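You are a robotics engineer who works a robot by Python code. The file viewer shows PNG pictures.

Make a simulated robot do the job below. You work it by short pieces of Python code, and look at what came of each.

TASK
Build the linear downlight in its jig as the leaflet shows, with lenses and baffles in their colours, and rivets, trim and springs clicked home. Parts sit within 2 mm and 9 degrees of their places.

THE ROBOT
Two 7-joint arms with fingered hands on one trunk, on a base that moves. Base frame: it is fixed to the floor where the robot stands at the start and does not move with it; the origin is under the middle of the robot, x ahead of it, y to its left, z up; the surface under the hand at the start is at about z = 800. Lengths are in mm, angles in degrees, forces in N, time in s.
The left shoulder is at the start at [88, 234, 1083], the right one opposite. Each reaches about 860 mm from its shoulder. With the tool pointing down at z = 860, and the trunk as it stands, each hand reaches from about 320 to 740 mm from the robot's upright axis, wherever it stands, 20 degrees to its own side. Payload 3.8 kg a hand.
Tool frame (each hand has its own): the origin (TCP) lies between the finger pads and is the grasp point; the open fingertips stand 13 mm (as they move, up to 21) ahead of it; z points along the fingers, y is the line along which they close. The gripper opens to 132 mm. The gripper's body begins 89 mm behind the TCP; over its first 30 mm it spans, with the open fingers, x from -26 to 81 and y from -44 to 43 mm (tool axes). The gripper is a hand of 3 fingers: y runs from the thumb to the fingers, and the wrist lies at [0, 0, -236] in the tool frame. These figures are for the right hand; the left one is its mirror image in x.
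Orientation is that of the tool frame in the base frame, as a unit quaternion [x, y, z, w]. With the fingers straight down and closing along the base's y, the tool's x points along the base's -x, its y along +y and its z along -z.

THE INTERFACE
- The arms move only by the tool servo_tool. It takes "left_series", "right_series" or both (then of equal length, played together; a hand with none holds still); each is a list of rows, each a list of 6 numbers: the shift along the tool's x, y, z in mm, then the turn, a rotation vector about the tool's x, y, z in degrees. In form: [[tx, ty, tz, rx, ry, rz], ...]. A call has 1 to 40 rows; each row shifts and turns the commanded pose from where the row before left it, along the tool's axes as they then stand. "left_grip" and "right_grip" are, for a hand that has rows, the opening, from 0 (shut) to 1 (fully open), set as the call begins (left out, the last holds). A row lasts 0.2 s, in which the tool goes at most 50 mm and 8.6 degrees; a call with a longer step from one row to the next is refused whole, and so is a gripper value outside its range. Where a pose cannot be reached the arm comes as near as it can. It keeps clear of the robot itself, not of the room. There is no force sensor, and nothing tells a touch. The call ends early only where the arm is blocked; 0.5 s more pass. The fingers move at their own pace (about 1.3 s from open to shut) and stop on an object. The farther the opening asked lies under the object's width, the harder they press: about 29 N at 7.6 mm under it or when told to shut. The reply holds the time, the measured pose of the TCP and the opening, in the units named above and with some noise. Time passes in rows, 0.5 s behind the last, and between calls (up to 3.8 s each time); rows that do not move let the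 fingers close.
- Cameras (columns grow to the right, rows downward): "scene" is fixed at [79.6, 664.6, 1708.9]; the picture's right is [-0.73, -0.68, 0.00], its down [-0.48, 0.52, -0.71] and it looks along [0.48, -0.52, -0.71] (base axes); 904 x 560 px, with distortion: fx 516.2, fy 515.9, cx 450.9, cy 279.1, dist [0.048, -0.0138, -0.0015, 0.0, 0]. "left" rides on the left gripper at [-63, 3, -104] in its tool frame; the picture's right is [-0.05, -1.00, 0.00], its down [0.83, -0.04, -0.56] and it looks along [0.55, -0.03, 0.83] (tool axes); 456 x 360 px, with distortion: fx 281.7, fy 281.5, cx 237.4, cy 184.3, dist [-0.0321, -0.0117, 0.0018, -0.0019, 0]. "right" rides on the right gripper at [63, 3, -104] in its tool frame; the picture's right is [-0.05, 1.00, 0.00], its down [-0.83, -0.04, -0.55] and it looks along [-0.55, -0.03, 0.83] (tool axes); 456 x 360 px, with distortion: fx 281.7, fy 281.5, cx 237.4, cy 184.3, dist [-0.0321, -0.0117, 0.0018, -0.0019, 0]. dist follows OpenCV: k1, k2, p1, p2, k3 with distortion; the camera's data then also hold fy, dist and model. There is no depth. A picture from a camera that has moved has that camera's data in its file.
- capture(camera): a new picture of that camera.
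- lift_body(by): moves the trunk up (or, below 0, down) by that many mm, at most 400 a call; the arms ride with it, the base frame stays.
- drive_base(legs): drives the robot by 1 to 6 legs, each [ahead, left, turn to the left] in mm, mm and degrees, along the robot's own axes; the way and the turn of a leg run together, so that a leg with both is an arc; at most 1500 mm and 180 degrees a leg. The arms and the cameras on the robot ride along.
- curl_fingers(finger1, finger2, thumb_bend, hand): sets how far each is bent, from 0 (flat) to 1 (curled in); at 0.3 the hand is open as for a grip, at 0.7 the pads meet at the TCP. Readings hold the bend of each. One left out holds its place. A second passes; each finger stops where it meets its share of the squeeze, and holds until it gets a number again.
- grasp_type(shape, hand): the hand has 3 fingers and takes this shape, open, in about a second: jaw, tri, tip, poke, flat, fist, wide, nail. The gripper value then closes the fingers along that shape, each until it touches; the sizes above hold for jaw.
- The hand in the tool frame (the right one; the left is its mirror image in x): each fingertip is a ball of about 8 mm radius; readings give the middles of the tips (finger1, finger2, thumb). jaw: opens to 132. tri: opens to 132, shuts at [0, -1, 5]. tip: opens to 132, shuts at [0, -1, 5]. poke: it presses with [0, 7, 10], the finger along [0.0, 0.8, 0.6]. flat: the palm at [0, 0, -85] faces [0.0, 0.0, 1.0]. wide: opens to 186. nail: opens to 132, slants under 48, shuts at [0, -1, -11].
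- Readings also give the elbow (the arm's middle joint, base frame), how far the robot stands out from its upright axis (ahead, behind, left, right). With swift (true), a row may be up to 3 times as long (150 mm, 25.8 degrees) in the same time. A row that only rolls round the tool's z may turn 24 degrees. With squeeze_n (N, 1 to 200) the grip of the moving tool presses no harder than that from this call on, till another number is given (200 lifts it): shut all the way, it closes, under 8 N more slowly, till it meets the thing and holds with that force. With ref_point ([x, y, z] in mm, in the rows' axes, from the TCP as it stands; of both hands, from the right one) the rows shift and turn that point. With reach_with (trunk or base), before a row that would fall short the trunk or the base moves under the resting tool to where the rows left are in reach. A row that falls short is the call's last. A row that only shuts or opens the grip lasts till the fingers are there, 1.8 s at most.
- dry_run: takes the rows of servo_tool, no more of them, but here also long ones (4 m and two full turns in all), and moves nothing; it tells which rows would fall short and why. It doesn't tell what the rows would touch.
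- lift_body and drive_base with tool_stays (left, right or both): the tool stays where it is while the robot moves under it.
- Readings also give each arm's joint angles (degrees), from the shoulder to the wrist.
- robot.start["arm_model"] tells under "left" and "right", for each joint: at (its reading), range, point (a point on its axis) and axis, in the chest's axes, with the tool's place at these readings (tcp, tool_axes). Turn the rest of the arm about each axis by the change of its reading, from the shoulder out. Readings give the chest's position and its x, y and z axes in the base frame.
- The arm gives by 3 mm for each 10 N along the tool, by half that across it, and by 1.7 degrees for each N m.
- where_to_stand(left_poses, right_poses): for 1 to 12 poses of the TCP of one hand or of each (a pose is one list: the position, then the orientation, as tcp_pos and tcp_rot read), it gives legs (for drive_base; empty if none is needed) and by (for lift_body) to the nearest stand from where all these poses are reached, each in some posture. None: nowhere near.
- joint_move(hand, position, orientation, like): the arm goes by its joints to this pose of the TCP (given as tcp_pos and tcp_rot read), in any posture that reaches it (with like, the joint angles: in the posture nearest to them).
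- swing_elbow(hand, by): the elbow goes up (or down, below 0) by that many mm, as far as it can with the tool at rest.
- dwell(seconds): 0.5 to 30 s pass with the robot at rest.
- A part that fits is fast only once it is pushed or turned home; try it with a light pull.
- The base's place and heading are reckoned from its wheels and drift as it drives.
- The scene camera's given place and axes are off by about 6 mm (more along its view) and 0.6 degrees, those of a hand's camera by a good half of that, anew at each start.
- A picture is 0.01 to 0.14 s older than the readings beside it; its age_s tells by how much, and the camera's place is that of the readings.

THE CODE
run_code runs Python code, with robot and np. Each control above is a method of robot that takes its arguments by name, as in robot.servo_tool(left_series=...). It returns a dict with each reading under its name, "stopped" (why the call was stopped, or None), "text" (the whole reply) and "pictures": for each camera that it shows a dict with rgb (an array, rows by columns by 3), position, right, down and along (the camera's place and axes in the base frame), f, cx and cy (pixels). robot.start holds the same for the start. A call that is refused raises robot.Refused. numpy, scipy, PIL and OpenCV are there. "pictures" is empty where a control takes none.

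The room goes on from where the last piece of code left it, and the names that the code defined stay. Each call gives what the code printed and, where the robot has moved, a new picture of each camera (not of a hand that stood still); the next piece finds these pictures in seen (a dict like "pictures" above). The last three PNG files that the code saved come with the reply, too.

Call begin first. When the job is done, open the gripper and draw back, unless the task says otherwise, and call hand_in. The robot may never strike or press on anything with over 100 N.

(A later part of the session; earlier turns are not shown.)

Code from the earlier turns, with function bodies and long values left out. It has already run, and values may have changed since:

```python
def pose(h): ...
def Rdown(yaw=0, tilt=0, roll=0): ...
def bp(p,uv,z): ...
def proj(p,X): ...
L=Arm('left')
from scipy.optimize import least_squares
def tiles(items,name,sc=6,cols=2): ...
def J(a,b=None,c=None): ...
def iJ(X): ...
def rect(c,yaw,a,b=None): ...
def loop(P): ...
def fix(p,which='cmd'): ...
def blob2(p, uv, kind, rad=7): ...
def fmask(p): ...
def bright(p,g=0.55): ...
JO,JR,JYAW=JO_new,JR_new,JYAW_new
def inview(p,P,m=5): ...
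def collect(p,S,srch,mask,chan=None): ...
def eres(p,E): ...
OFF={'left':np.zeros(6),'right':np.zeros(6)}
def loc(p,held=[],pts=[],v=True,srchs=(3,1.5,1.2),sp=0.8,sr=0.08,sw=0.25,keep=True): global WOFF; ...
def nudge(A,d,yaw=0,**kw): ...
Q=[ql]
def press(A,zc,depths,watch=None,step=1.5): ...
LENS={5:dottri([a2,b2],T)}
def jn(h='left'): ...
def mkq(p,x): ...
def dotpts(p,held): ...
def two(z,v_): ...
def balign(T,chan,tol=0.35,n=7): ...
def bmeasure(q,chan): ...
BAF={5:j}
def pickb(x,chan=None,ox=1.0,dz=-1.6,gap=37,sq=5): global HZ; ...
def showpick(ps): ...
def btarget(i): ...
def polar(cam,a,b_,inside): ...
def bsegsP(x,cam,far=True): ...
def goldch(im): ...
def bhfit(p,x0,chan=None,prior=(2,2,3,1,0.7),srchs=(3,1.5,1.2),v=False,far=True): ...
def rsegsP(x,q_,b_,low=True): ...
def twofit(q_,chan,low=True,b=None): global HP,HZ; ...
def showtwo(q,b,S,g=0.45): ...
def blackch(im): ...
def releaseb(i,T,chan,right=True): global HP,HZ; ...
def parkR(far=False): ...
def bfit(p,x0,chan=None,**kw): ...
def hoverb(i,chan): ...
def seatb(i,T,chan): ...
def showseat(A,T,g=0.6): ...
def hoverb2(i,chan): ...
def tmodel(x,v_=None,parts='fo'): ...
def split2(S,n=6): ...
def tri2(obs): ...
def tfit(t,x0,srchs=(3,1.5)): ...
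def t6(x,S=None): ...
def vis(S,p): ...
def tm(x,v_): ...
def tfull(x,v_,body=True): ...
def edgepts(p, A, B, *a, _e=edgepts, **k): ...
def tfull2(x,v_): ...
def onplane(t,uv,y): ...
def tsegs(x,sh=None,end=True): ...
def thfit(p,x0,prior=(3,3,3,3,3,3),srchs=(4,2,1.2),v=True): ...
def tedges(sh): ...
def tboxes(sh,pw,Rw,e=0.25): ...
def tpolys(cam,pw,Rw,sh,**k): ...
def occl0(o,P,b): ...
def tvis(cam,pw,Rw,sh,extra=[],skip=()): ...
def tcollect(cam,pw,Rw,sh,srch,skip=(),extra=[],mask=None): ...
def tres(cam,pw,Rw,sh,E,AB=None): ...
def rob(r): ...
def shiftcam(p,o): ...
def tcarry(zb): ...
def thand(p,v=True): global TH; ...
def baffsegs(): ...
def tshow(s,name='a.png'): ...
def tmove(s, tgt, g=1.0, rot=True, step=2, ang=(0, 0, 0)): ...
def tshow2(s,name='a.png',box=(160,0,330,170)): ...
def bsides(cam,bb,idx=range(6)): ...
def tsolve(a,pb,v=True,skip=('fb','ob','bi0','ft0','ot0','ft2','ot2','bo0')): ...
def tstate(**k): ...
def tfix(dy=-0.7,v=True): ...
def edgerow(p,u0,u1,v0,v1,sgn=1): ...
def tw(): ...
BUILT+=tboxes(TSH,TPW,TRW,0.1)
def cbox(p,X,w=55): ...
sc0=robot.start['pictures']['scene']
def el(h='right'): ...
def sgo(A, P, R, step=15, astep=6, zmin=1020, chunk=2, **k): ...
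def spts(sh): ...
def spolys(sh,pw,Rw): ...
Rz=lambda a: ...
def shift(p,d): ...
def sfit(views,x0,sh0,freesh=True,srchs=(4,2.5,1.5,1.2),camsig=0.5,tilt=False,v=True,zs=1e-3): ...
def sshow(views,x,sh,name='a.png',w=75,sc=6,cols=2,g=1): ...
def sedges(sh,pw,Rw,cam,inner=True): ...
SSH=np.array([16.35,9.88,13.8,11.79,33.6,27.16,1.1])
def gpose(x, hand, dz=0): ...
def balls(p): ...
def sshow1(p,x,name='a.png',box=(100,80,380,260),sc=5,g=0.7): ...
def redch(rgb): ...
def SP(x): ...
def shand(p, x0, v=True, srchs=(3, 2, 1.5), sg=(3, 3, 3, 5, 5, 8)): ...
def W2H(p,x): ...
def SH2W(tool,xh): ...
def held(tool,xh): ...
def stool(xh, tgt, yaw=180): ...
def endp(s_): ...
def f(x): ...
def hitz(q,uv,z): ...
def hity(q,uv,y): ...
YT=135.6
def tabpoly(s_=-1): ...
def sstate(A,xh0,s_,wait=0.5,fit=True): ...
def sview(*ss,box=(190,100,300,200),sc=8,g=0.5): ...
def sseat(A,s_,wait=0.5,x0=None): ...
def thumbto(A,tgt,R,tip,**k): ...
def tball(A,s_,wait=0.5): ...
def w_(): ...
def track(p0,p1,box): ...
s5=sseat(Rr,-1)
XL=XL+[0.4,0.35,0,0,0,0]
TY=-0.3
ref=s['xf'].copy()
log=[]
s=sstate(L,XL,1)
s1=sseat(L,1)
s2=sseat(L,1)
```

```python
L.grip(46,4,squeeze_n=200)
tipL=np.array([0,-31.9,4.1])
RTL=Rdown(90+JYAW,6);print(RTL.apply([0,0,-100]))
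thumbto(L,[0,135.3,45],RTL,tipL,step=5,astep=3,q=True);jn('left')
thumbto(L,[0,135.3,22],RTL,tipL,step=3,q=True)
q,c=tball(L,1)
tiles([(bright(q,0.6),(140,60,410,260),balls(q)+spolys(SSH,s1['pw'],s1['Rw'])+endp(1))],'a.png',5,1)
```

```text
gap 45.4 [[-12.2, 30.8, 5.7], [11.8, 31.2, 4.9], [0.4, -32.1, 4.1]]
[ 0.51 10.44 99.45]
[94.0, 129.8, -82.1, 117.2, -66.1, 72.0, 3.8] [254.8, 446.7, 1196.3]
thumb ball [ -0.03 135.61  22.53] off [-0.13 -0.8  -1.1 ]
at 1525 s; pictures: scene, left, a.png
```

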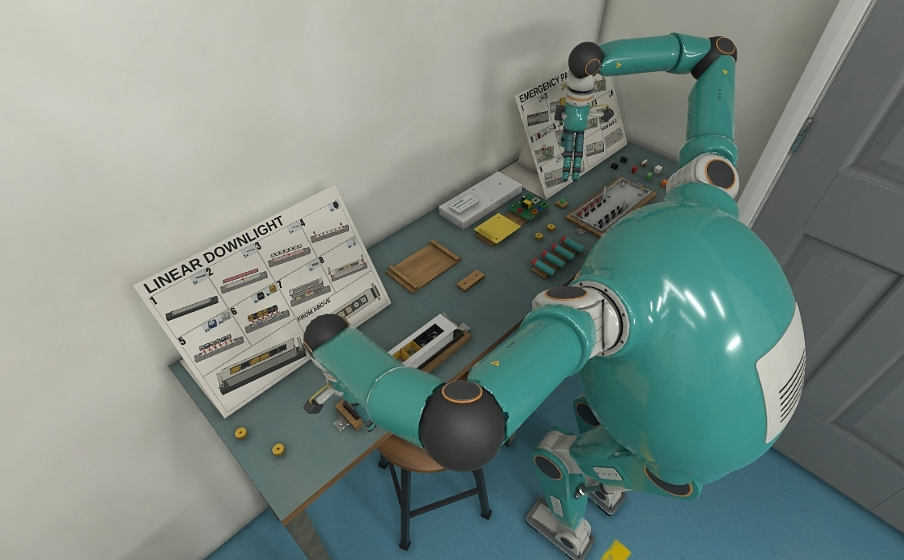

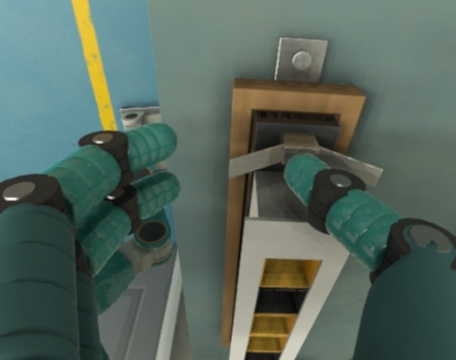

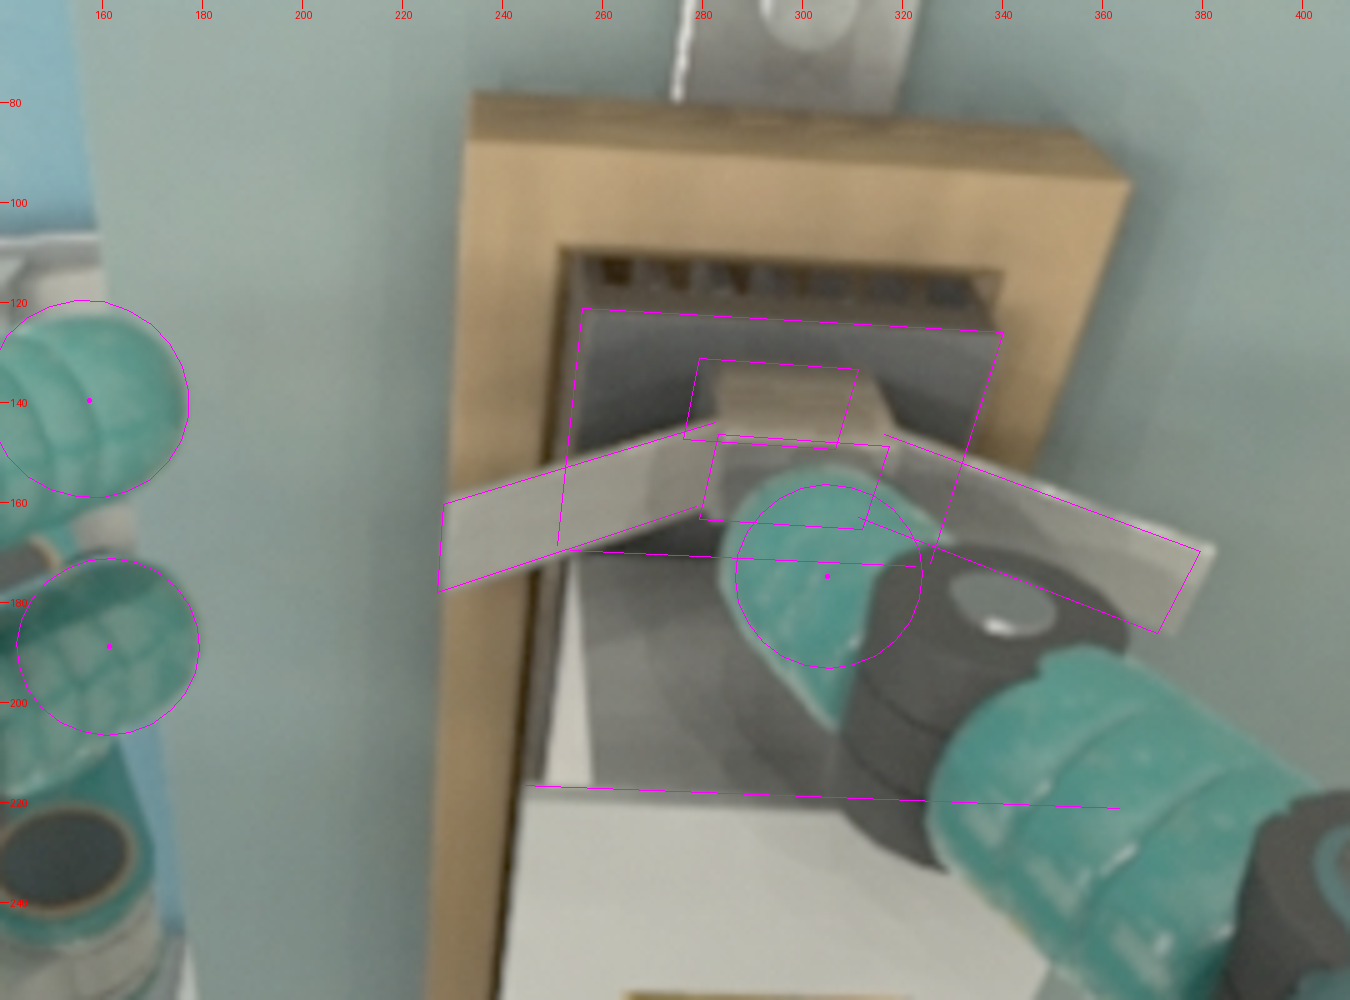

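```python
nudge(L,[0,-0.4,-2],step=1)
zc=L.p[2]-4.3;zup=L.p[2]+2
def w_(): return fix(L.snap(0))
o=press(L,zc,[0,2.5,5,7.5],w_)
L.go([L.p[0],L.p[1],zup],step=2,learn=False,q=True)
tiles([(bright(q,0.6),(200,80,400,240)) for q in o],'a.png',4,2)
```

```text
depth 0 cmd z 853.0 meas-cmd [1.82 0.02 2.95] ~N 10 tips [[-12.2, 30.8, 5.7], [11.8, 31.2, 4.9], [-0.4, -31.3, 4.2]] None
depth 2.5 cmd z 850.5 meas-cmd [ 0.22 -1.08  4.65] ~N 16 tips [[-12.2, 30.8, 5.7], [11.8, 31.2, 4.9], [0.0, -31.6, 3.6]] None
depth 5 cmd z 848.0 meas-cmd [ 1.62 -1.08  7.35] ~N 25 tips [[-12.2, 30.8, 5.7], [11.8, 31.2, 4.9], [0.0, -32.0, 3.7]] None
depth 7.5 cmd z 845.5 meas-cmd [ 1.72 -1.08  9.65] ~N 32 tips [[-12.2, 30.8, 5.7], [11.8, 31.2, 4.9], [-0.1, -32.1, 3.8]] None
at 1533 s; pictures: scene, a.png
```

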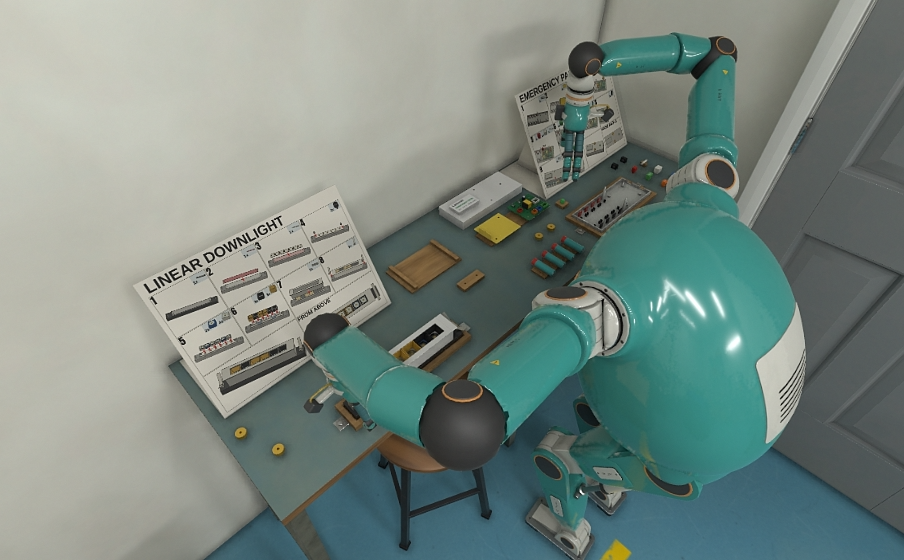

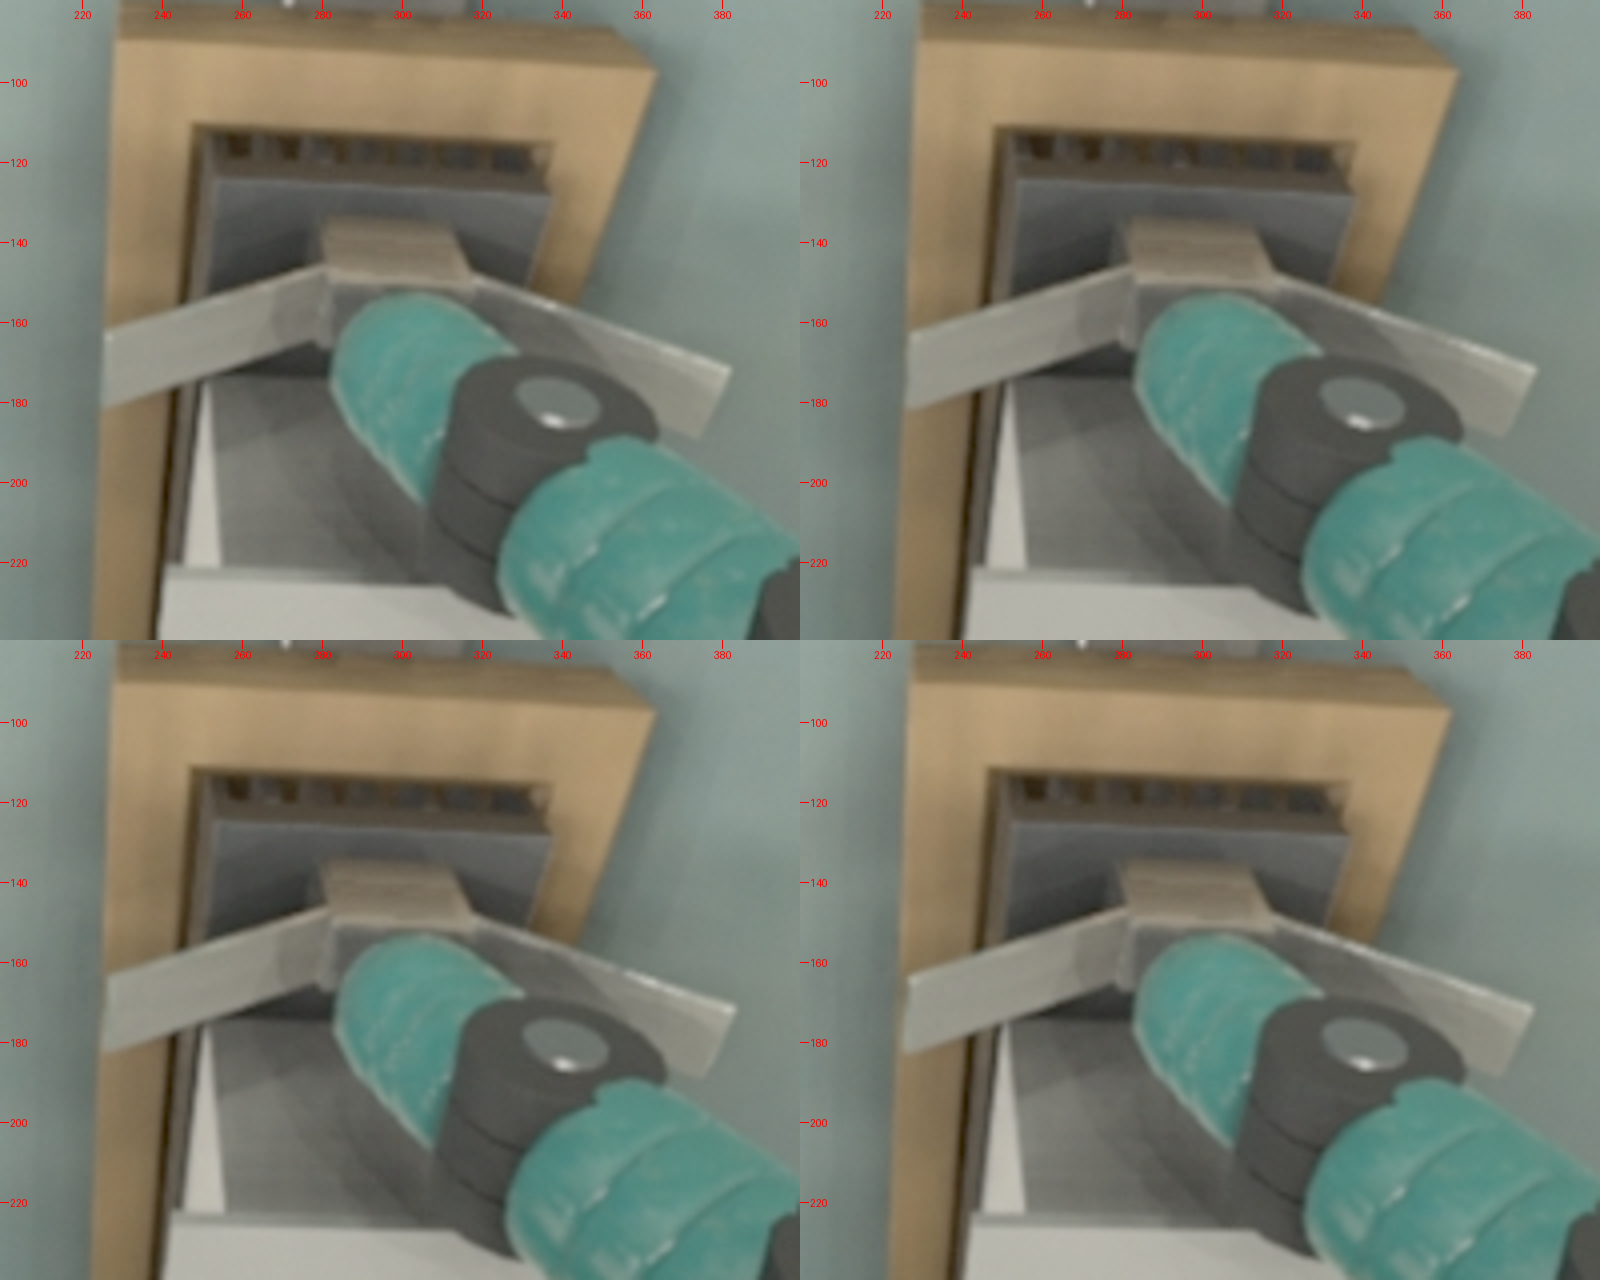

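```python
nudge(L,[0,0,26],step=5)
L.grip(84,4)
P_,R_=stool(XL*[0,1,1,1,1,1],[0,135.3,-6.2]);P_=P_-OFF['left'][:3]
L.go(P_+[0,0,25],R_,step=6,astep=3,q=True)
s3=sseat(L,1)
hd=s3['Rw'].as_euler('ZYX',degrees=True)[0]%360
P_,R_=gpose(np.r_[s3['pw'][:2],J(0,0,-6.2)[2],hd],'left',-1.0);P_=P_-s3['q']['off'][:3]+R_.apply([0.6,0,0])+JR@[0.8,0,0]
L.go(P_,R_,step=4,q=True);jn('left')
s4=sseat(L,1)
q=dict(s4['q']);q['cmd']=q['tool']
tiles([(bright(q,0.6),(100,80,380,260),balls(q)+spolys(SSH,s4['pw'],s4['Rw'])+endp(1))],'a.png',5,1)
```

```text
gap 82.0 [[-11.7, 49.8, 5.1], [12.0, 50.1, 4.7], [-0.4, -50.4, 4.3]]
spring foot [-0.41 -0.74 -7.76] ang [178.3   -1.91  -1.86] off [ 0.05 -1.19 -0.39]
[89.1, 123.0, -78.7, 116.4, -74.3, 69.2, 1.4] [295.6, 450.0, 1188.1]
spring foot [ 0.12 -0.7  -7.17] ang [178.44  -1.18  -1.8 ] off [-0.44 -1.42  0.1 ]
at 1540 s; pictures: scene, left, a.png
```

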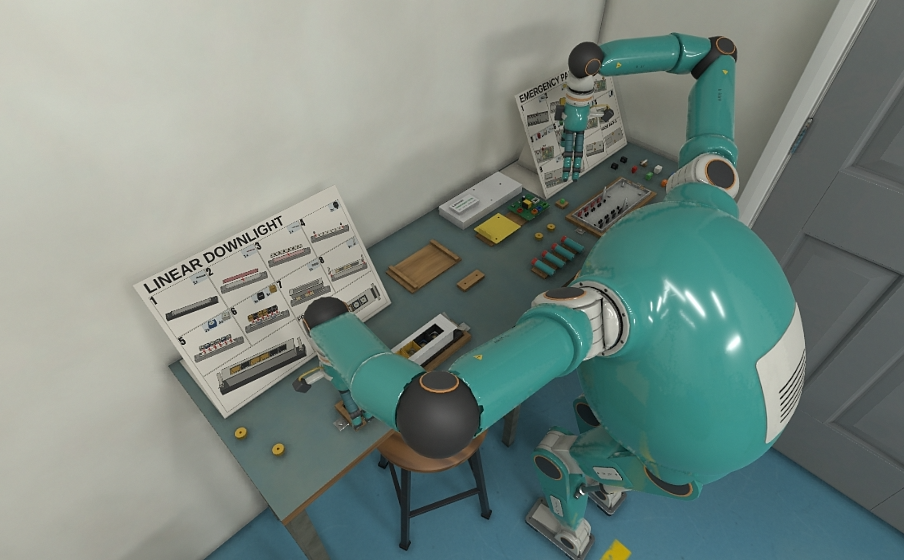

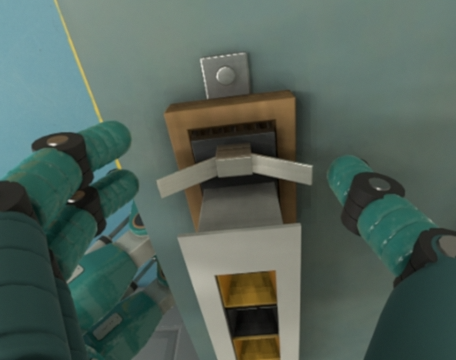

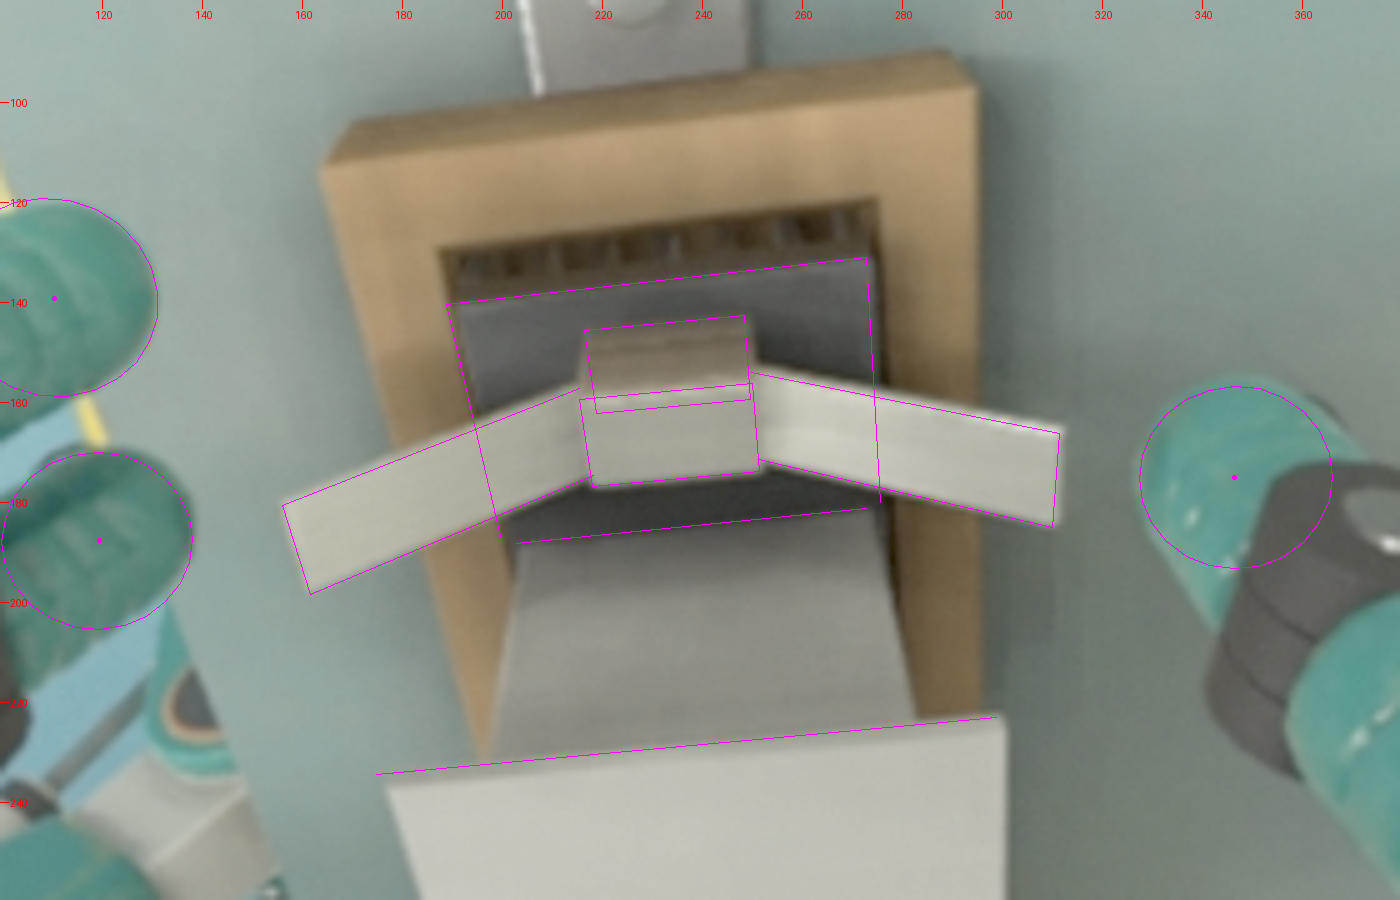

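```python
nudge(L,[1.0,0,-0.8],step=1)
L.grip(72,3,squeeze_n=5);L.grip(61,5,squeeze_n=5)
t0=L.snap();TS=[t0]
BX={'block':(208,150,254,182),'base end':(255,122,282,146),'flange':(170,220,204,246),'wood':(275,86,305,112)}
for k in range(4):
    nudge(L,[0,0,1.0],step=0.5);t_=L.snap();TS.append(t_)
    print({n:track(t0,t_,b).tolist() for n,b in BX.items()},pose('left')[0]-L.p)
tiles([(bright(p,0.6),(130,80,330,250)) for p in (t0,TS[-1])],'a.png',5,2)
```

```text
gap 71.9 [[-11.9, 43.1, 5.1], [12.5, 43.0, 3.8], [0.1, -45.4, 3.8]]
gap 60.9 [[-11.7, 37.4, 5.1], [11.6, 39.4, 4.6], [1.2, -39.9, 3.2]]
{'block': [-0.33, -0.46], 'base end': [-0.13, -0.14], 'flange': [0.07, -0.68], 'wood': [-0.21, -0.15]} [ 0.16  0.04 -0.34]
{'block': [-0.62, -1.34], 'base end': [-0.72, -0.92], 'flange': [0.08, -2.14], 'wood': [-0.93, -0.67]} [-0.84 -0.76 -0.94]
{'block': [0.04, -2.52], 'base end': [-0.89, -1.65], 'flange': [0.83, -4.22], 'wood': [-1.46, -1.05]} [-1.34 -0.66 -0.94]
{'block': [0.04, -2.7], 'base end': [-0.8, -1.76], 'flange': [1.14, -4.54], 'wood': [-1.38, -1.18]} [-1.44 -0.76 -1.84]
at 1549 s; pictures: scene, left, a.png
```

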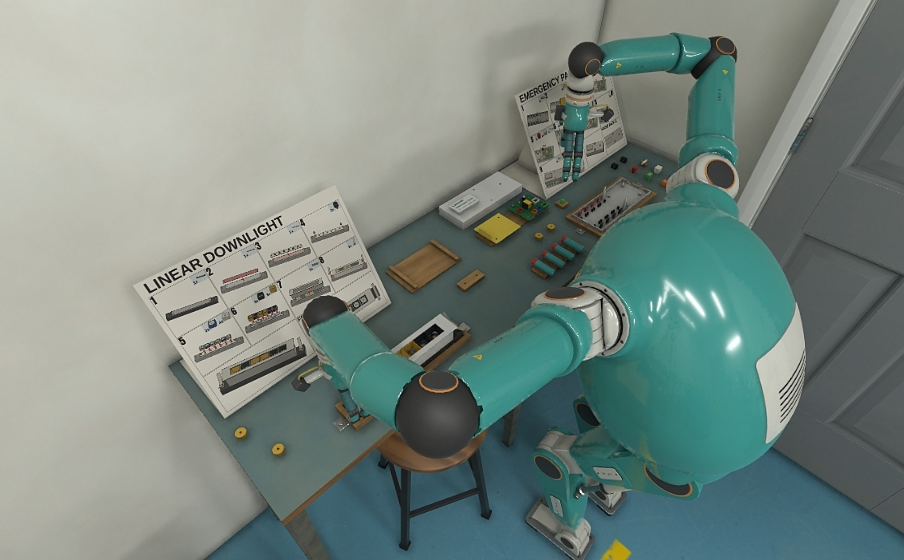

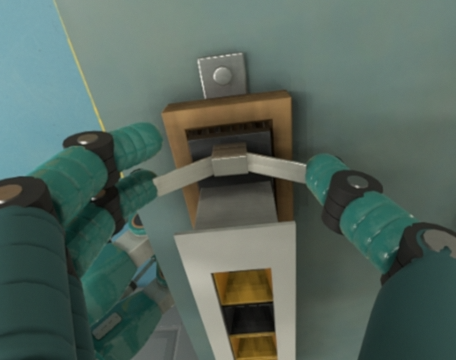

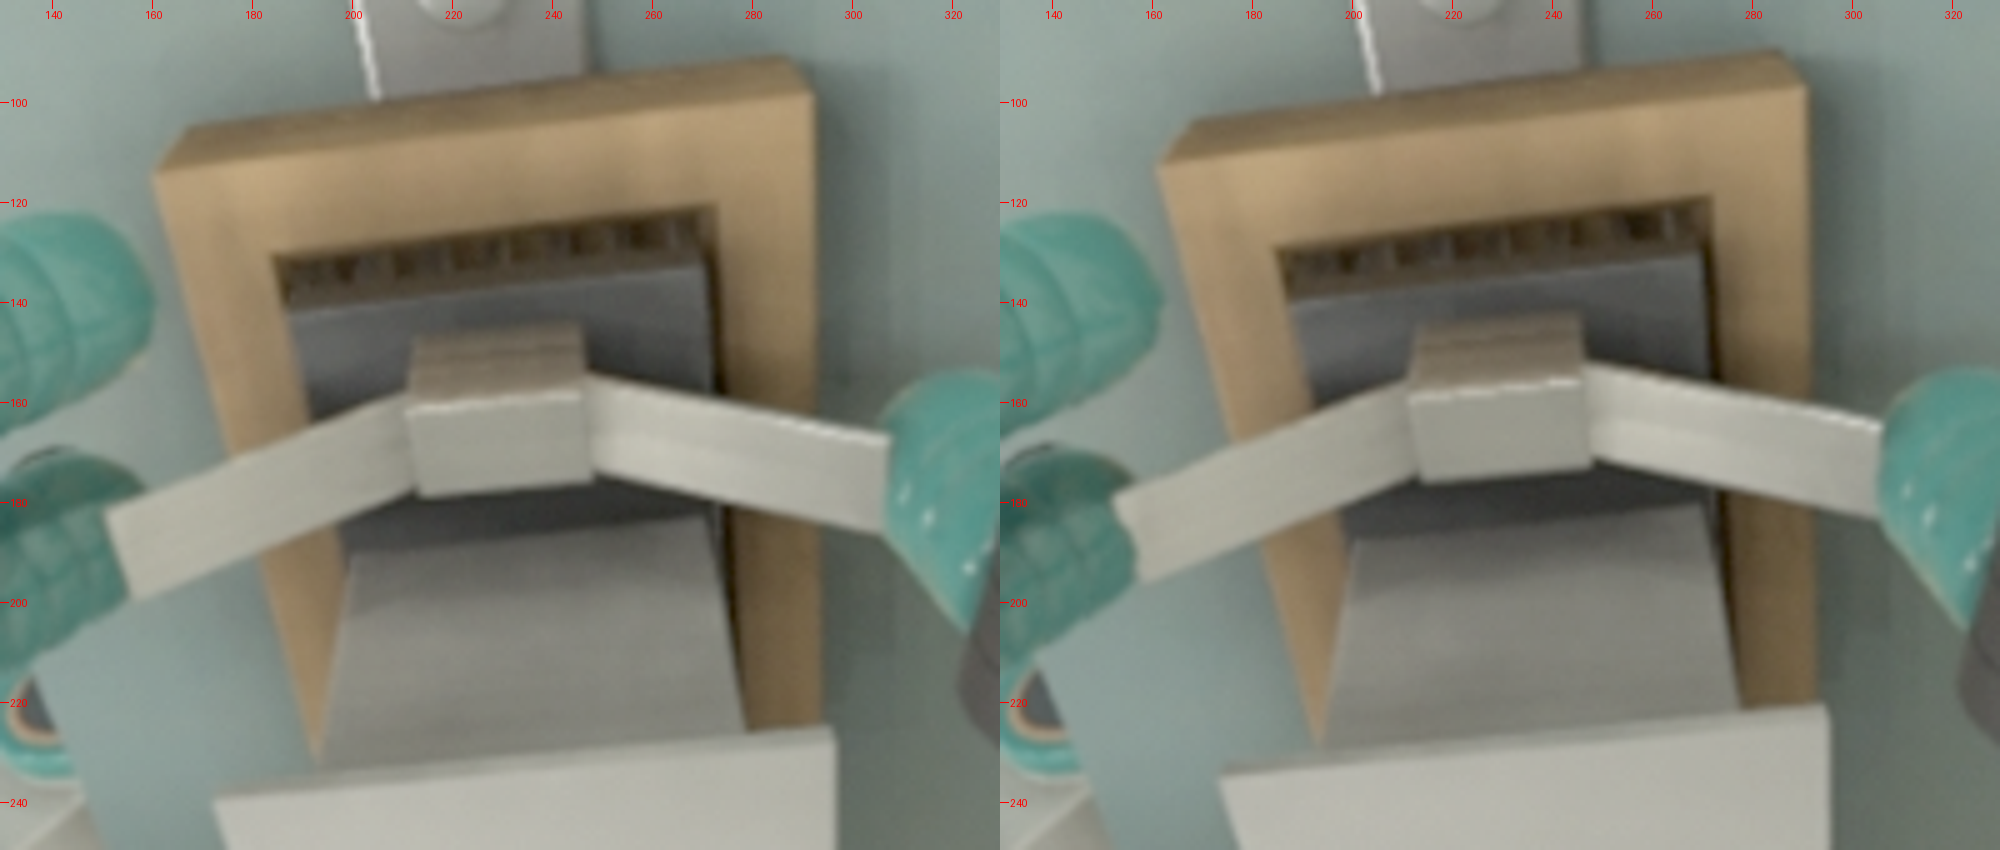

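```python
L.grip(70,3);L.grip(86,3,squeeze_n=200)
nudge(L,[0,0,25],step=5)
s6=sseat(L,1)
nudge(L,[0,0,25],step=8)
L.grip(132,4)
BUILT+=[(J(0,s_*YT,7),JR.copy(),np.array([34,5,14])) for s_ in (1,-1)]
RV_=Rdown(90+JYAW,-20)
FV2=[]
for y in (95,30,-35,-100):
    sgo(L,J(0,y,92),RV_ ,step=15);FV2.append(fix(L.snap()))
tiles([(bright(p,0.7),(150,0,330,360)) for p in FV2],'a.png',2,4)
```

```text
gap 70.6 [[-12.3, 42.2, 4.5], [12.0, 43.3, 5.8], [0.3, -44.1, 5.4]]
gap 83.8 [[-12.2, 49.3, 5.6], [11.8, 50.8, 5.0], [0.4, -52.0, 4.9]]
spring foot [-0.98 -0.7  -7.61] ang [178.14  -2.52  -1.68] off [ 0.21 -1.12 -0.42]
gap 132.1 [[-12.1, 74.6, 5.0], [12.1, 72.8, 5.7], [0.2, -74.6, 4.5]]
l cmd [572.94 363.17 923.62] meas-cmd [-0.64 -0.27  0.58] rot [ 0.02 -0.33  0.01] gap 132.1 t 1557.9
[94.1, 116.8, -63.4, 132.3, -88.1, 93.4, 38.6] [324.0, 455.3, 1182.2]
l cmd [569.81 298.28 923.61] meas-cmd [ 0.19 -0.18 -0.11] rot [-0.04 -0.23 -0.06] gap 132.1 t 1560.8
[95.9, 106.7, -58.8, 137.6, -85.0, 100.8, 53.1] [375.3, 450.9, 1161.4]
l cmd [566.63 233.36 923.6 ] meas-cmd [-0.93  0.34 -0.5 ] rot [-0.04 -0.2  -0.22] gap 132.1 t 1563.7
[101.0, 92.9, -58.8, 140.4, -81.5, 107.4, 69.3] [448.7, 429.4, 1147.5]
l cmd [563.48 168.4  923.56] meas-cmd [-0.78 -0.3  -1.96] rot [-0.05  0.1  -0.08] gap 132.1 t 1569.9
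[111.1, 79.1, -66.0, 140.0, -77.3, 108.7, 83.9] [512.5, 385.4, 1143.2]
at 1570 s; pictures: scene, left, a.png
```

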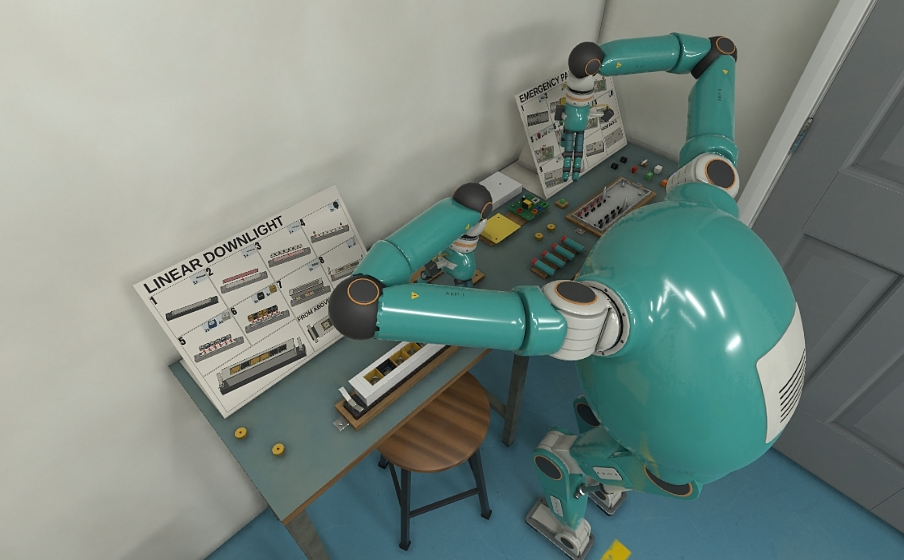

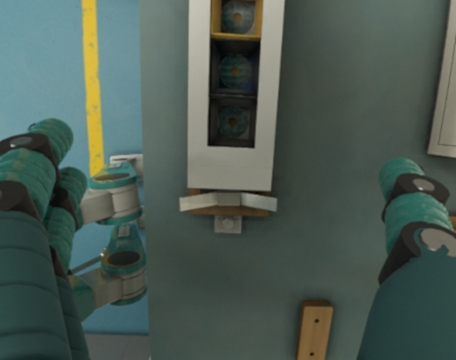

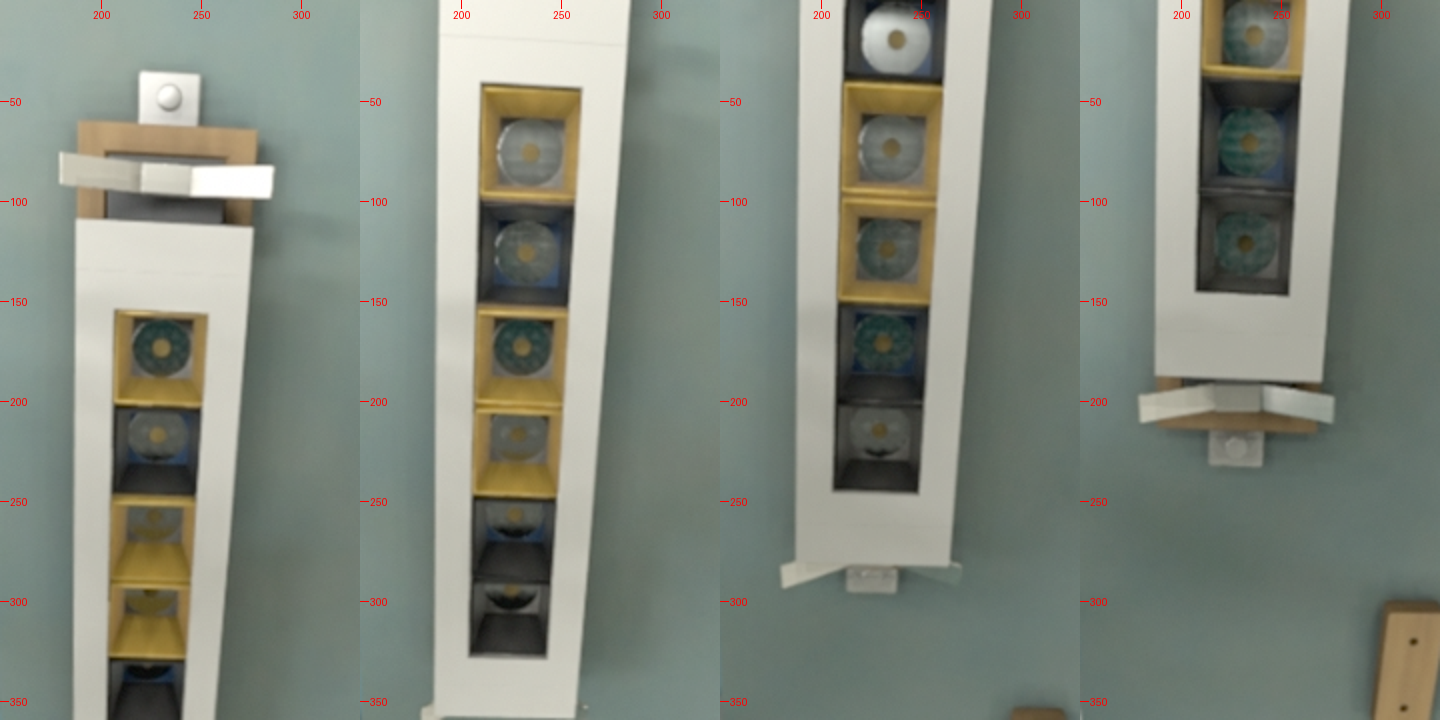

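```python
sgo(L,[600,230,990],Rdown(80,0),step=15)
print(np.round(LENS,2));print(np.round(BAF,2))
# register each view on the flange's outer and window edges
def freg(p,zt=37.3):
    S=[]
    for w_,l_,sgn in ((52,243.8,-1),(28.9,189.4,1)):
        P=rect(J(0,0,zt),JYAW,w_,l_)
        for k in range(4):
            a,b=np.array(P[k]),np.array(P[(k+1)%4]);n=8 if np.linalg.norm(b-a)>100 else 1
            for i in range(n):S.append((a+(b-a)*i/n,a+(b-a)*(i+1)/n))
    x=np.r_[OFF['left'][:3],0,0,0];x0=x.copy();m=fmask(p)
    for sr in (4,2,1.5):
        q=mkq(p,x);E=collect(q,[s_ for s_ in S if inview(q,(s_[0]+s_[1])/2)[0]],sr,m)
        x=least_squares(lambda x:np.r_[rob(eres(mkq(p,x),E)),(x-x0)/[1,1,0.7,.1,.1,.3]],x).x
    return mkq(p,x),x
Q=[]
pitch=np.polyfit(range(6),[l[1] for l in LENS],1)[0];NOM=[(0,(i-2.5)*pitch) for i in range(6)];print('pitch',pitch)
for p in FV2:
    q,x=freg(p);Q.append(q);o=iJ(q['position']);out=[]
    for i in range(6):
        if abs(NOM[i][1]-o[1])<48 and inview(q,J(LENS[i]),15)[0]:
            u=blob2(q,proj(q,J(LENS[i])),'yellow',7);out.append((i,(iJ(bp(q,u,J(LENS[i])[2]))[:2]-NOM[i]).round(1).tolist()))
    print(x[:3],out)
tiles([(bright(q,0.7),(180,0,290,280),[loop(rect(J(n[0],n[1],33.9),JYAW,30.4,30.4)) for n in NOM]+[[J(n[0],n[1],LENS[i][2])] for i,n in enumerate(NOM)]) for q in Q[1:]],'a.png',5,3)
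```

```text
l cmd [599.95 229.98 989.96] meas-cmd [-0.55 -1.48 -1.46] rot [-0.03 -0.31  0.03] gap 132.1 t 1574.5
[107.2, 102.7, -56.7, 124.9, -66.0, 98.3, 42.0] [396.0, 445.4, 1169.4]
Traceback (most recent call last):
  File "code245", line 2, in <module>
    print(np.round(LENS,2));print(np.round(BAF,2))
          ~~~~~~~~^^^^^^^^
TypeError: unsupported operand type(s) for *: 'dict' and 'float'
at 1575 s; pictures: scene, left
```

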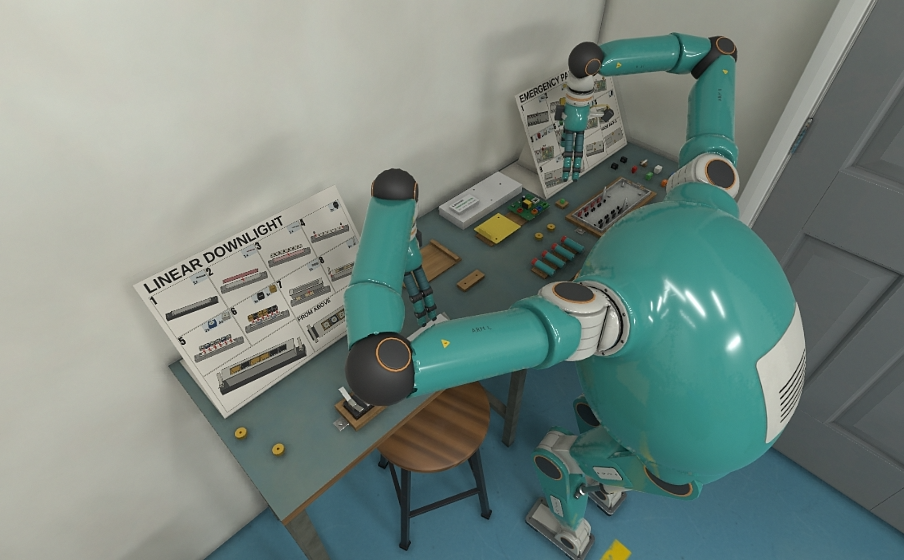

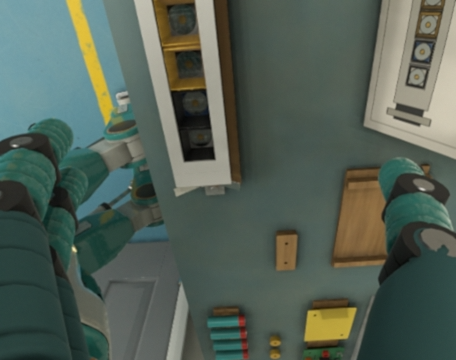

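```python
print(LENS);print(BAF)
def freg(p,zt=37.3):
    S=[]
    for w_,l_,sgn in ((52,243.8,-1),(28.9,189.4,1)):
        P=rect(J(0,0,zt),JYAW,w_,l_)
        for k in range(4):
            a,b=np.array(P[k]),np.array(P[(k+1)%4]);n=8 if np.linalg.norm(b-a)>100 else 1
            for i in range(n):S.append((a+(b-a)*i/n,a+(b-a)*(i+1)/n))
    x=np.r_[OFF['left'][:3],0,0,0];x0=x.copy();m=fmask(p)
    for sr in (4,2,1.5):
        q=mkq(p,x);E=collect(q,[s_ for s_ in S if inview(q,(s_[0]+s_[1])/2)[0]],sr,m)
        x=least_squares(lambda x:np.r_[rob(eres(mkq(p,x),E)),(x-x0)/[1,1,0.7,.1,.1,.3]],x).x
    return mkq(p,x),x
Q=[]
pitch=np.polyfit(range(6),[LENS[i][1] for i in range(6)],1)[0];NOM=[(0,(i-2.5)*pitch) for i in range(6)];print('pitch',pitch)
for p in FV2:
    q,x=freg(p);Q.append(q);o=iJ(q['position']);out=[]
    for i in range(6):
        if abs(NOM[i][1]-o[1])<48 and inview(q,J(LENS[i]),15)[0]:
            u=blob2(q,proj(q,J(LENS[i])),'yellow',7);out.append((i,(iJ(bp(q,u,J(LENS[i])[2]))[:2]-NOM[i]).round(1).tolist()))
    print(x[:3],out)
tiles([(bright(q,0.7),(180,0,290,280),[loop(rect(J(n[0],n[1],33.9),JYAW,30.4,30.4)) for n in NOM]+[[J(n[0],n[1],LENS[i][2])] for i,n in enumerate(NOM)]) for q in Q[1:]],'a.png',5,3)
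```

```text
{5: array([  0.71, -79.7 ,  16.93]), 4: array([  0.71, -48.51,  16.76]), 3: array([  0.1 , -16.42,  16.72]), 2: array([ 0.39, 15.68, 16.59]), 1: array([ 0.12, 47.26, 16.4 ]), 0: array([ 0.22, 79.21, 16.35])}
{5: array([ -0.26, -79.95,  33.88,  -0.49,  -0.16,   0.07]), 4: array([  0.1 , -48.12,  33.96,   0.34,  -0.21,  -0.13]), 3: array([  0.21, -16.7 ,  34.29,  -0.09,  -0.25,   0.67]), 2: array([ 0.54, 15.31, 33.91,  1.37,  0.16,  0.21]), 1: array([-0.34, 47.39, 33.79,  0.47, -0.19, -0.76]), 0: array([ 0.02, 79.6 , 34.09,  0.34, -0.13,  0.19])}
pitch -31.827083475835828
[ 0.67 -0.2  -0.12] [(0, [0.6, 0.5])]
[ 0.4  -0.32  0.67] [(0, [0.6, -0.4]), (1, [0.6, -0.5]), (2, [0.6, -0.8])]
[ 0.04 -1.22 -0.01] [(2, [0.5, -1.5]), (3, [0.6, -1.5]), (4, [0.6, -1.5])]
[ 0.59 -1.6   0.14] [(4, [0.7, -1.5]), (5, [0.6, -1.6])]
at 1575 s; pictures: a.png
```

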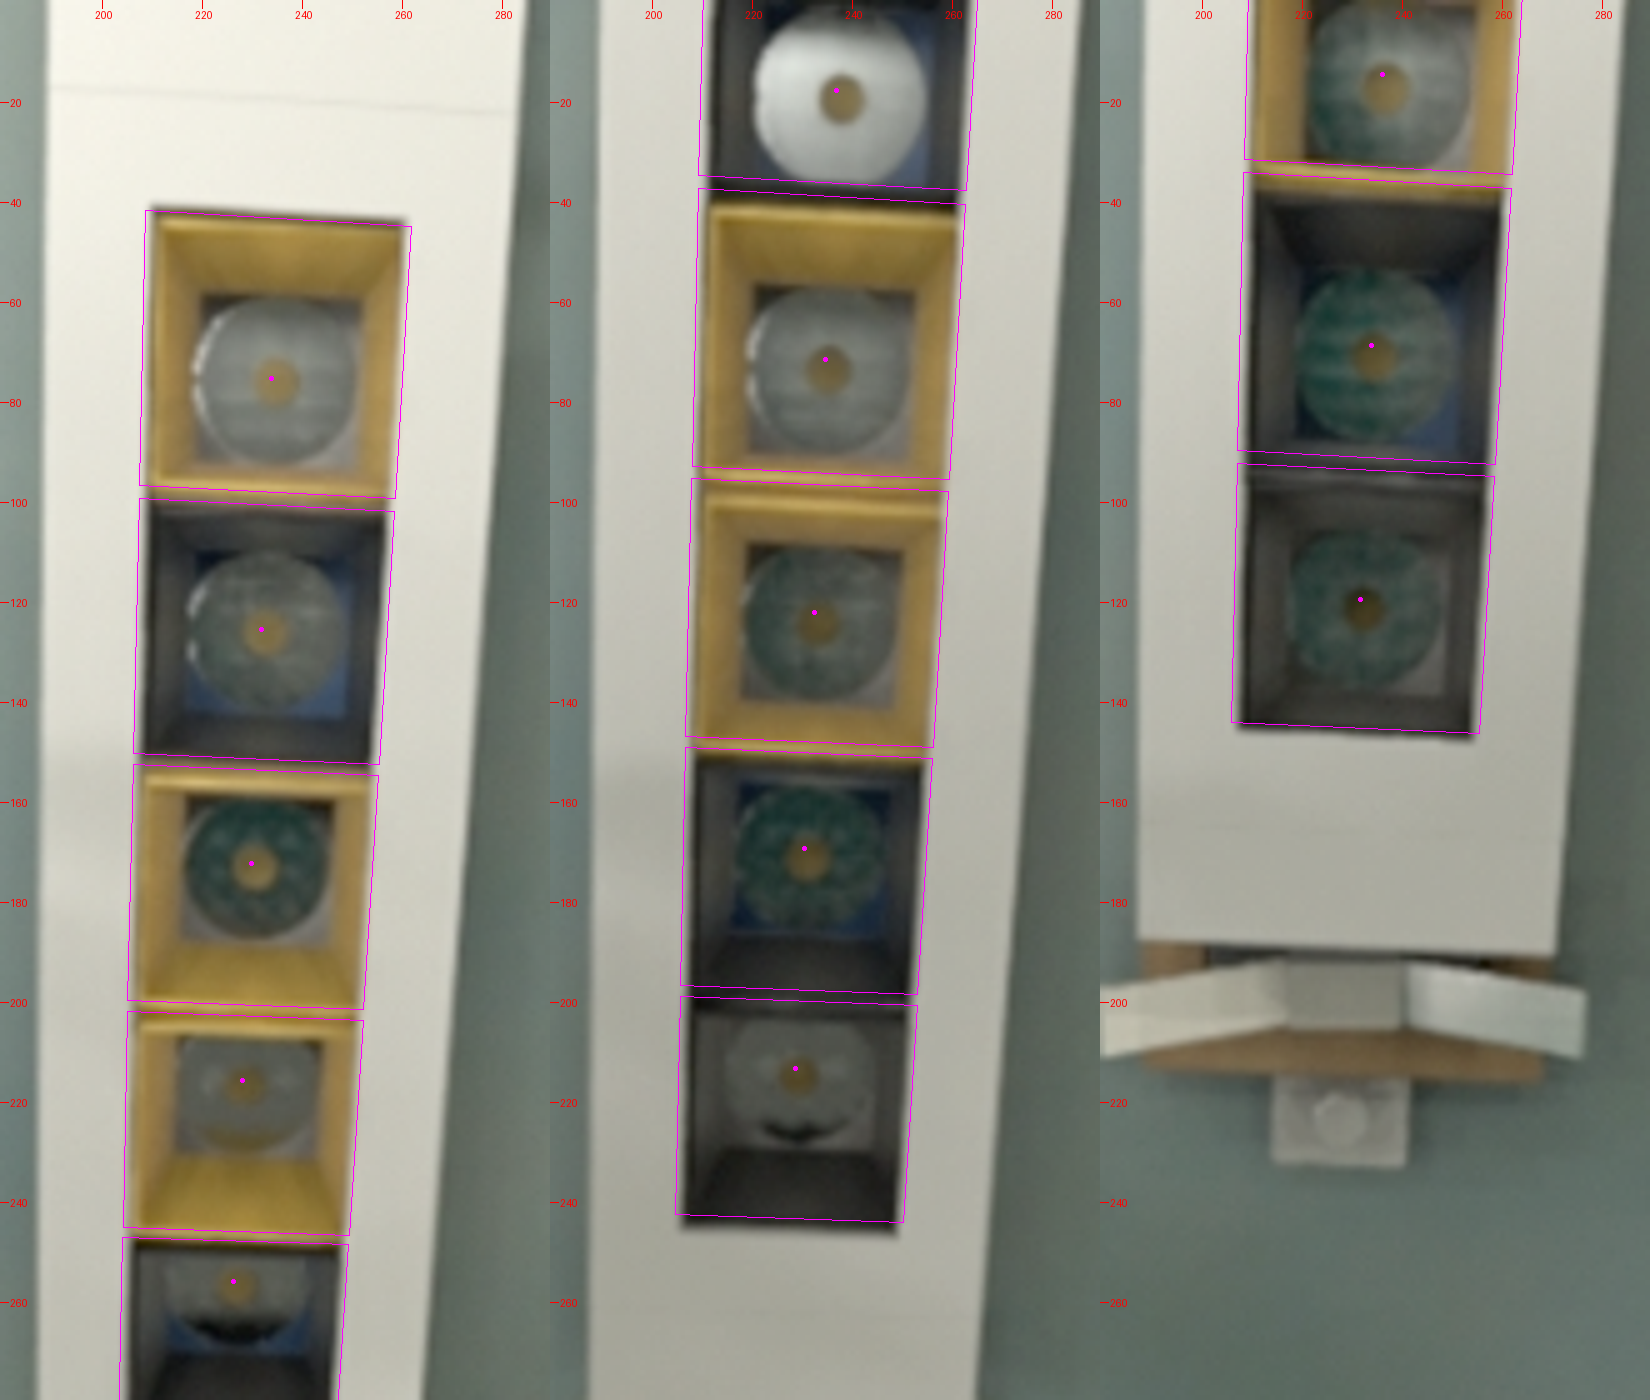

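```python
for k,i in ((0,0),(3,5),(3,4)):
    q=loc(FV2[k],keep=False);u=blob2(q,proj(q,J(LENS[i])),'yellow',7)
    print('lens',i,(iJ(bp(q,u,J(LENS[i])[2]))[:2]-NOM[i]).round(2))
    for yy,zz in ((121.9,37.3),(94.7,37.3)):
        s_=1 if k==0 else -1;e=edgepts(q,J(-12,s_*yy,zz),J(12,s_*yy,zz),3)
        print('   edge',s_*yy,np.round(np.mean([iJ(bp(q,a[1],J(0,0,zz)[2]))[1] for a in e]),2))
q=s5['q'];print(iJ(q['position']))
sgo(L,[560,430,1010],Rdown(80,0),step=20)
scF=robot.capture(camera='scene')['pictures']['scene']
tiles([(sc0,(200,130,700,480)),(scF,(200,130,700,480))],'a.png',2,2)
```

```text
loc l [ 0.57 -0.7  -1.26  0.01 -0.01 -0.27] wood [-0.3   0.18 -0.07] sd [0.41 0.23 0.71] n 64 med 0.07
lens 0 [0.54 0.25]
   edge 121.9 121.42
   edge 94.7 94.91
loc l [ 0.09 -1.46 -1.62 -0.01 -0.   -0.26] wood [-0.26  0.18 -0.08] sd [0.8  0.39 0.76] n 35 med 0.1
lens 5 [ 0.05 -1.42]
   edge -121.9 -121.24
   edge -94.7 -95.05
loc l [ 0.09 -1.46 -1.62 -0.01 -0.   -0.26] wood [-0.26  0.18 -0.08] sd [0.8  0.39 0.76] n 35 med 0.1
lens 4 [ 0.13 -1.68]
   edge -121.9 -121.24
   edge -94.7 -95.05
[   9.33 -201.72  152.46]
l cmd [ 559.96  429.99 1010.02] meas-cmd [-0.76  0.41  0.48] rot [ 0.06 -0.08 -0.07] gap 132.1 t 1579.9
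[104.1, 127.2, -66.4, 107.0, -66.9, 98.7, -1.0] [265.5, 447.6, 1192.3]
at 1580 s; pictures: scene, left, a.png
```

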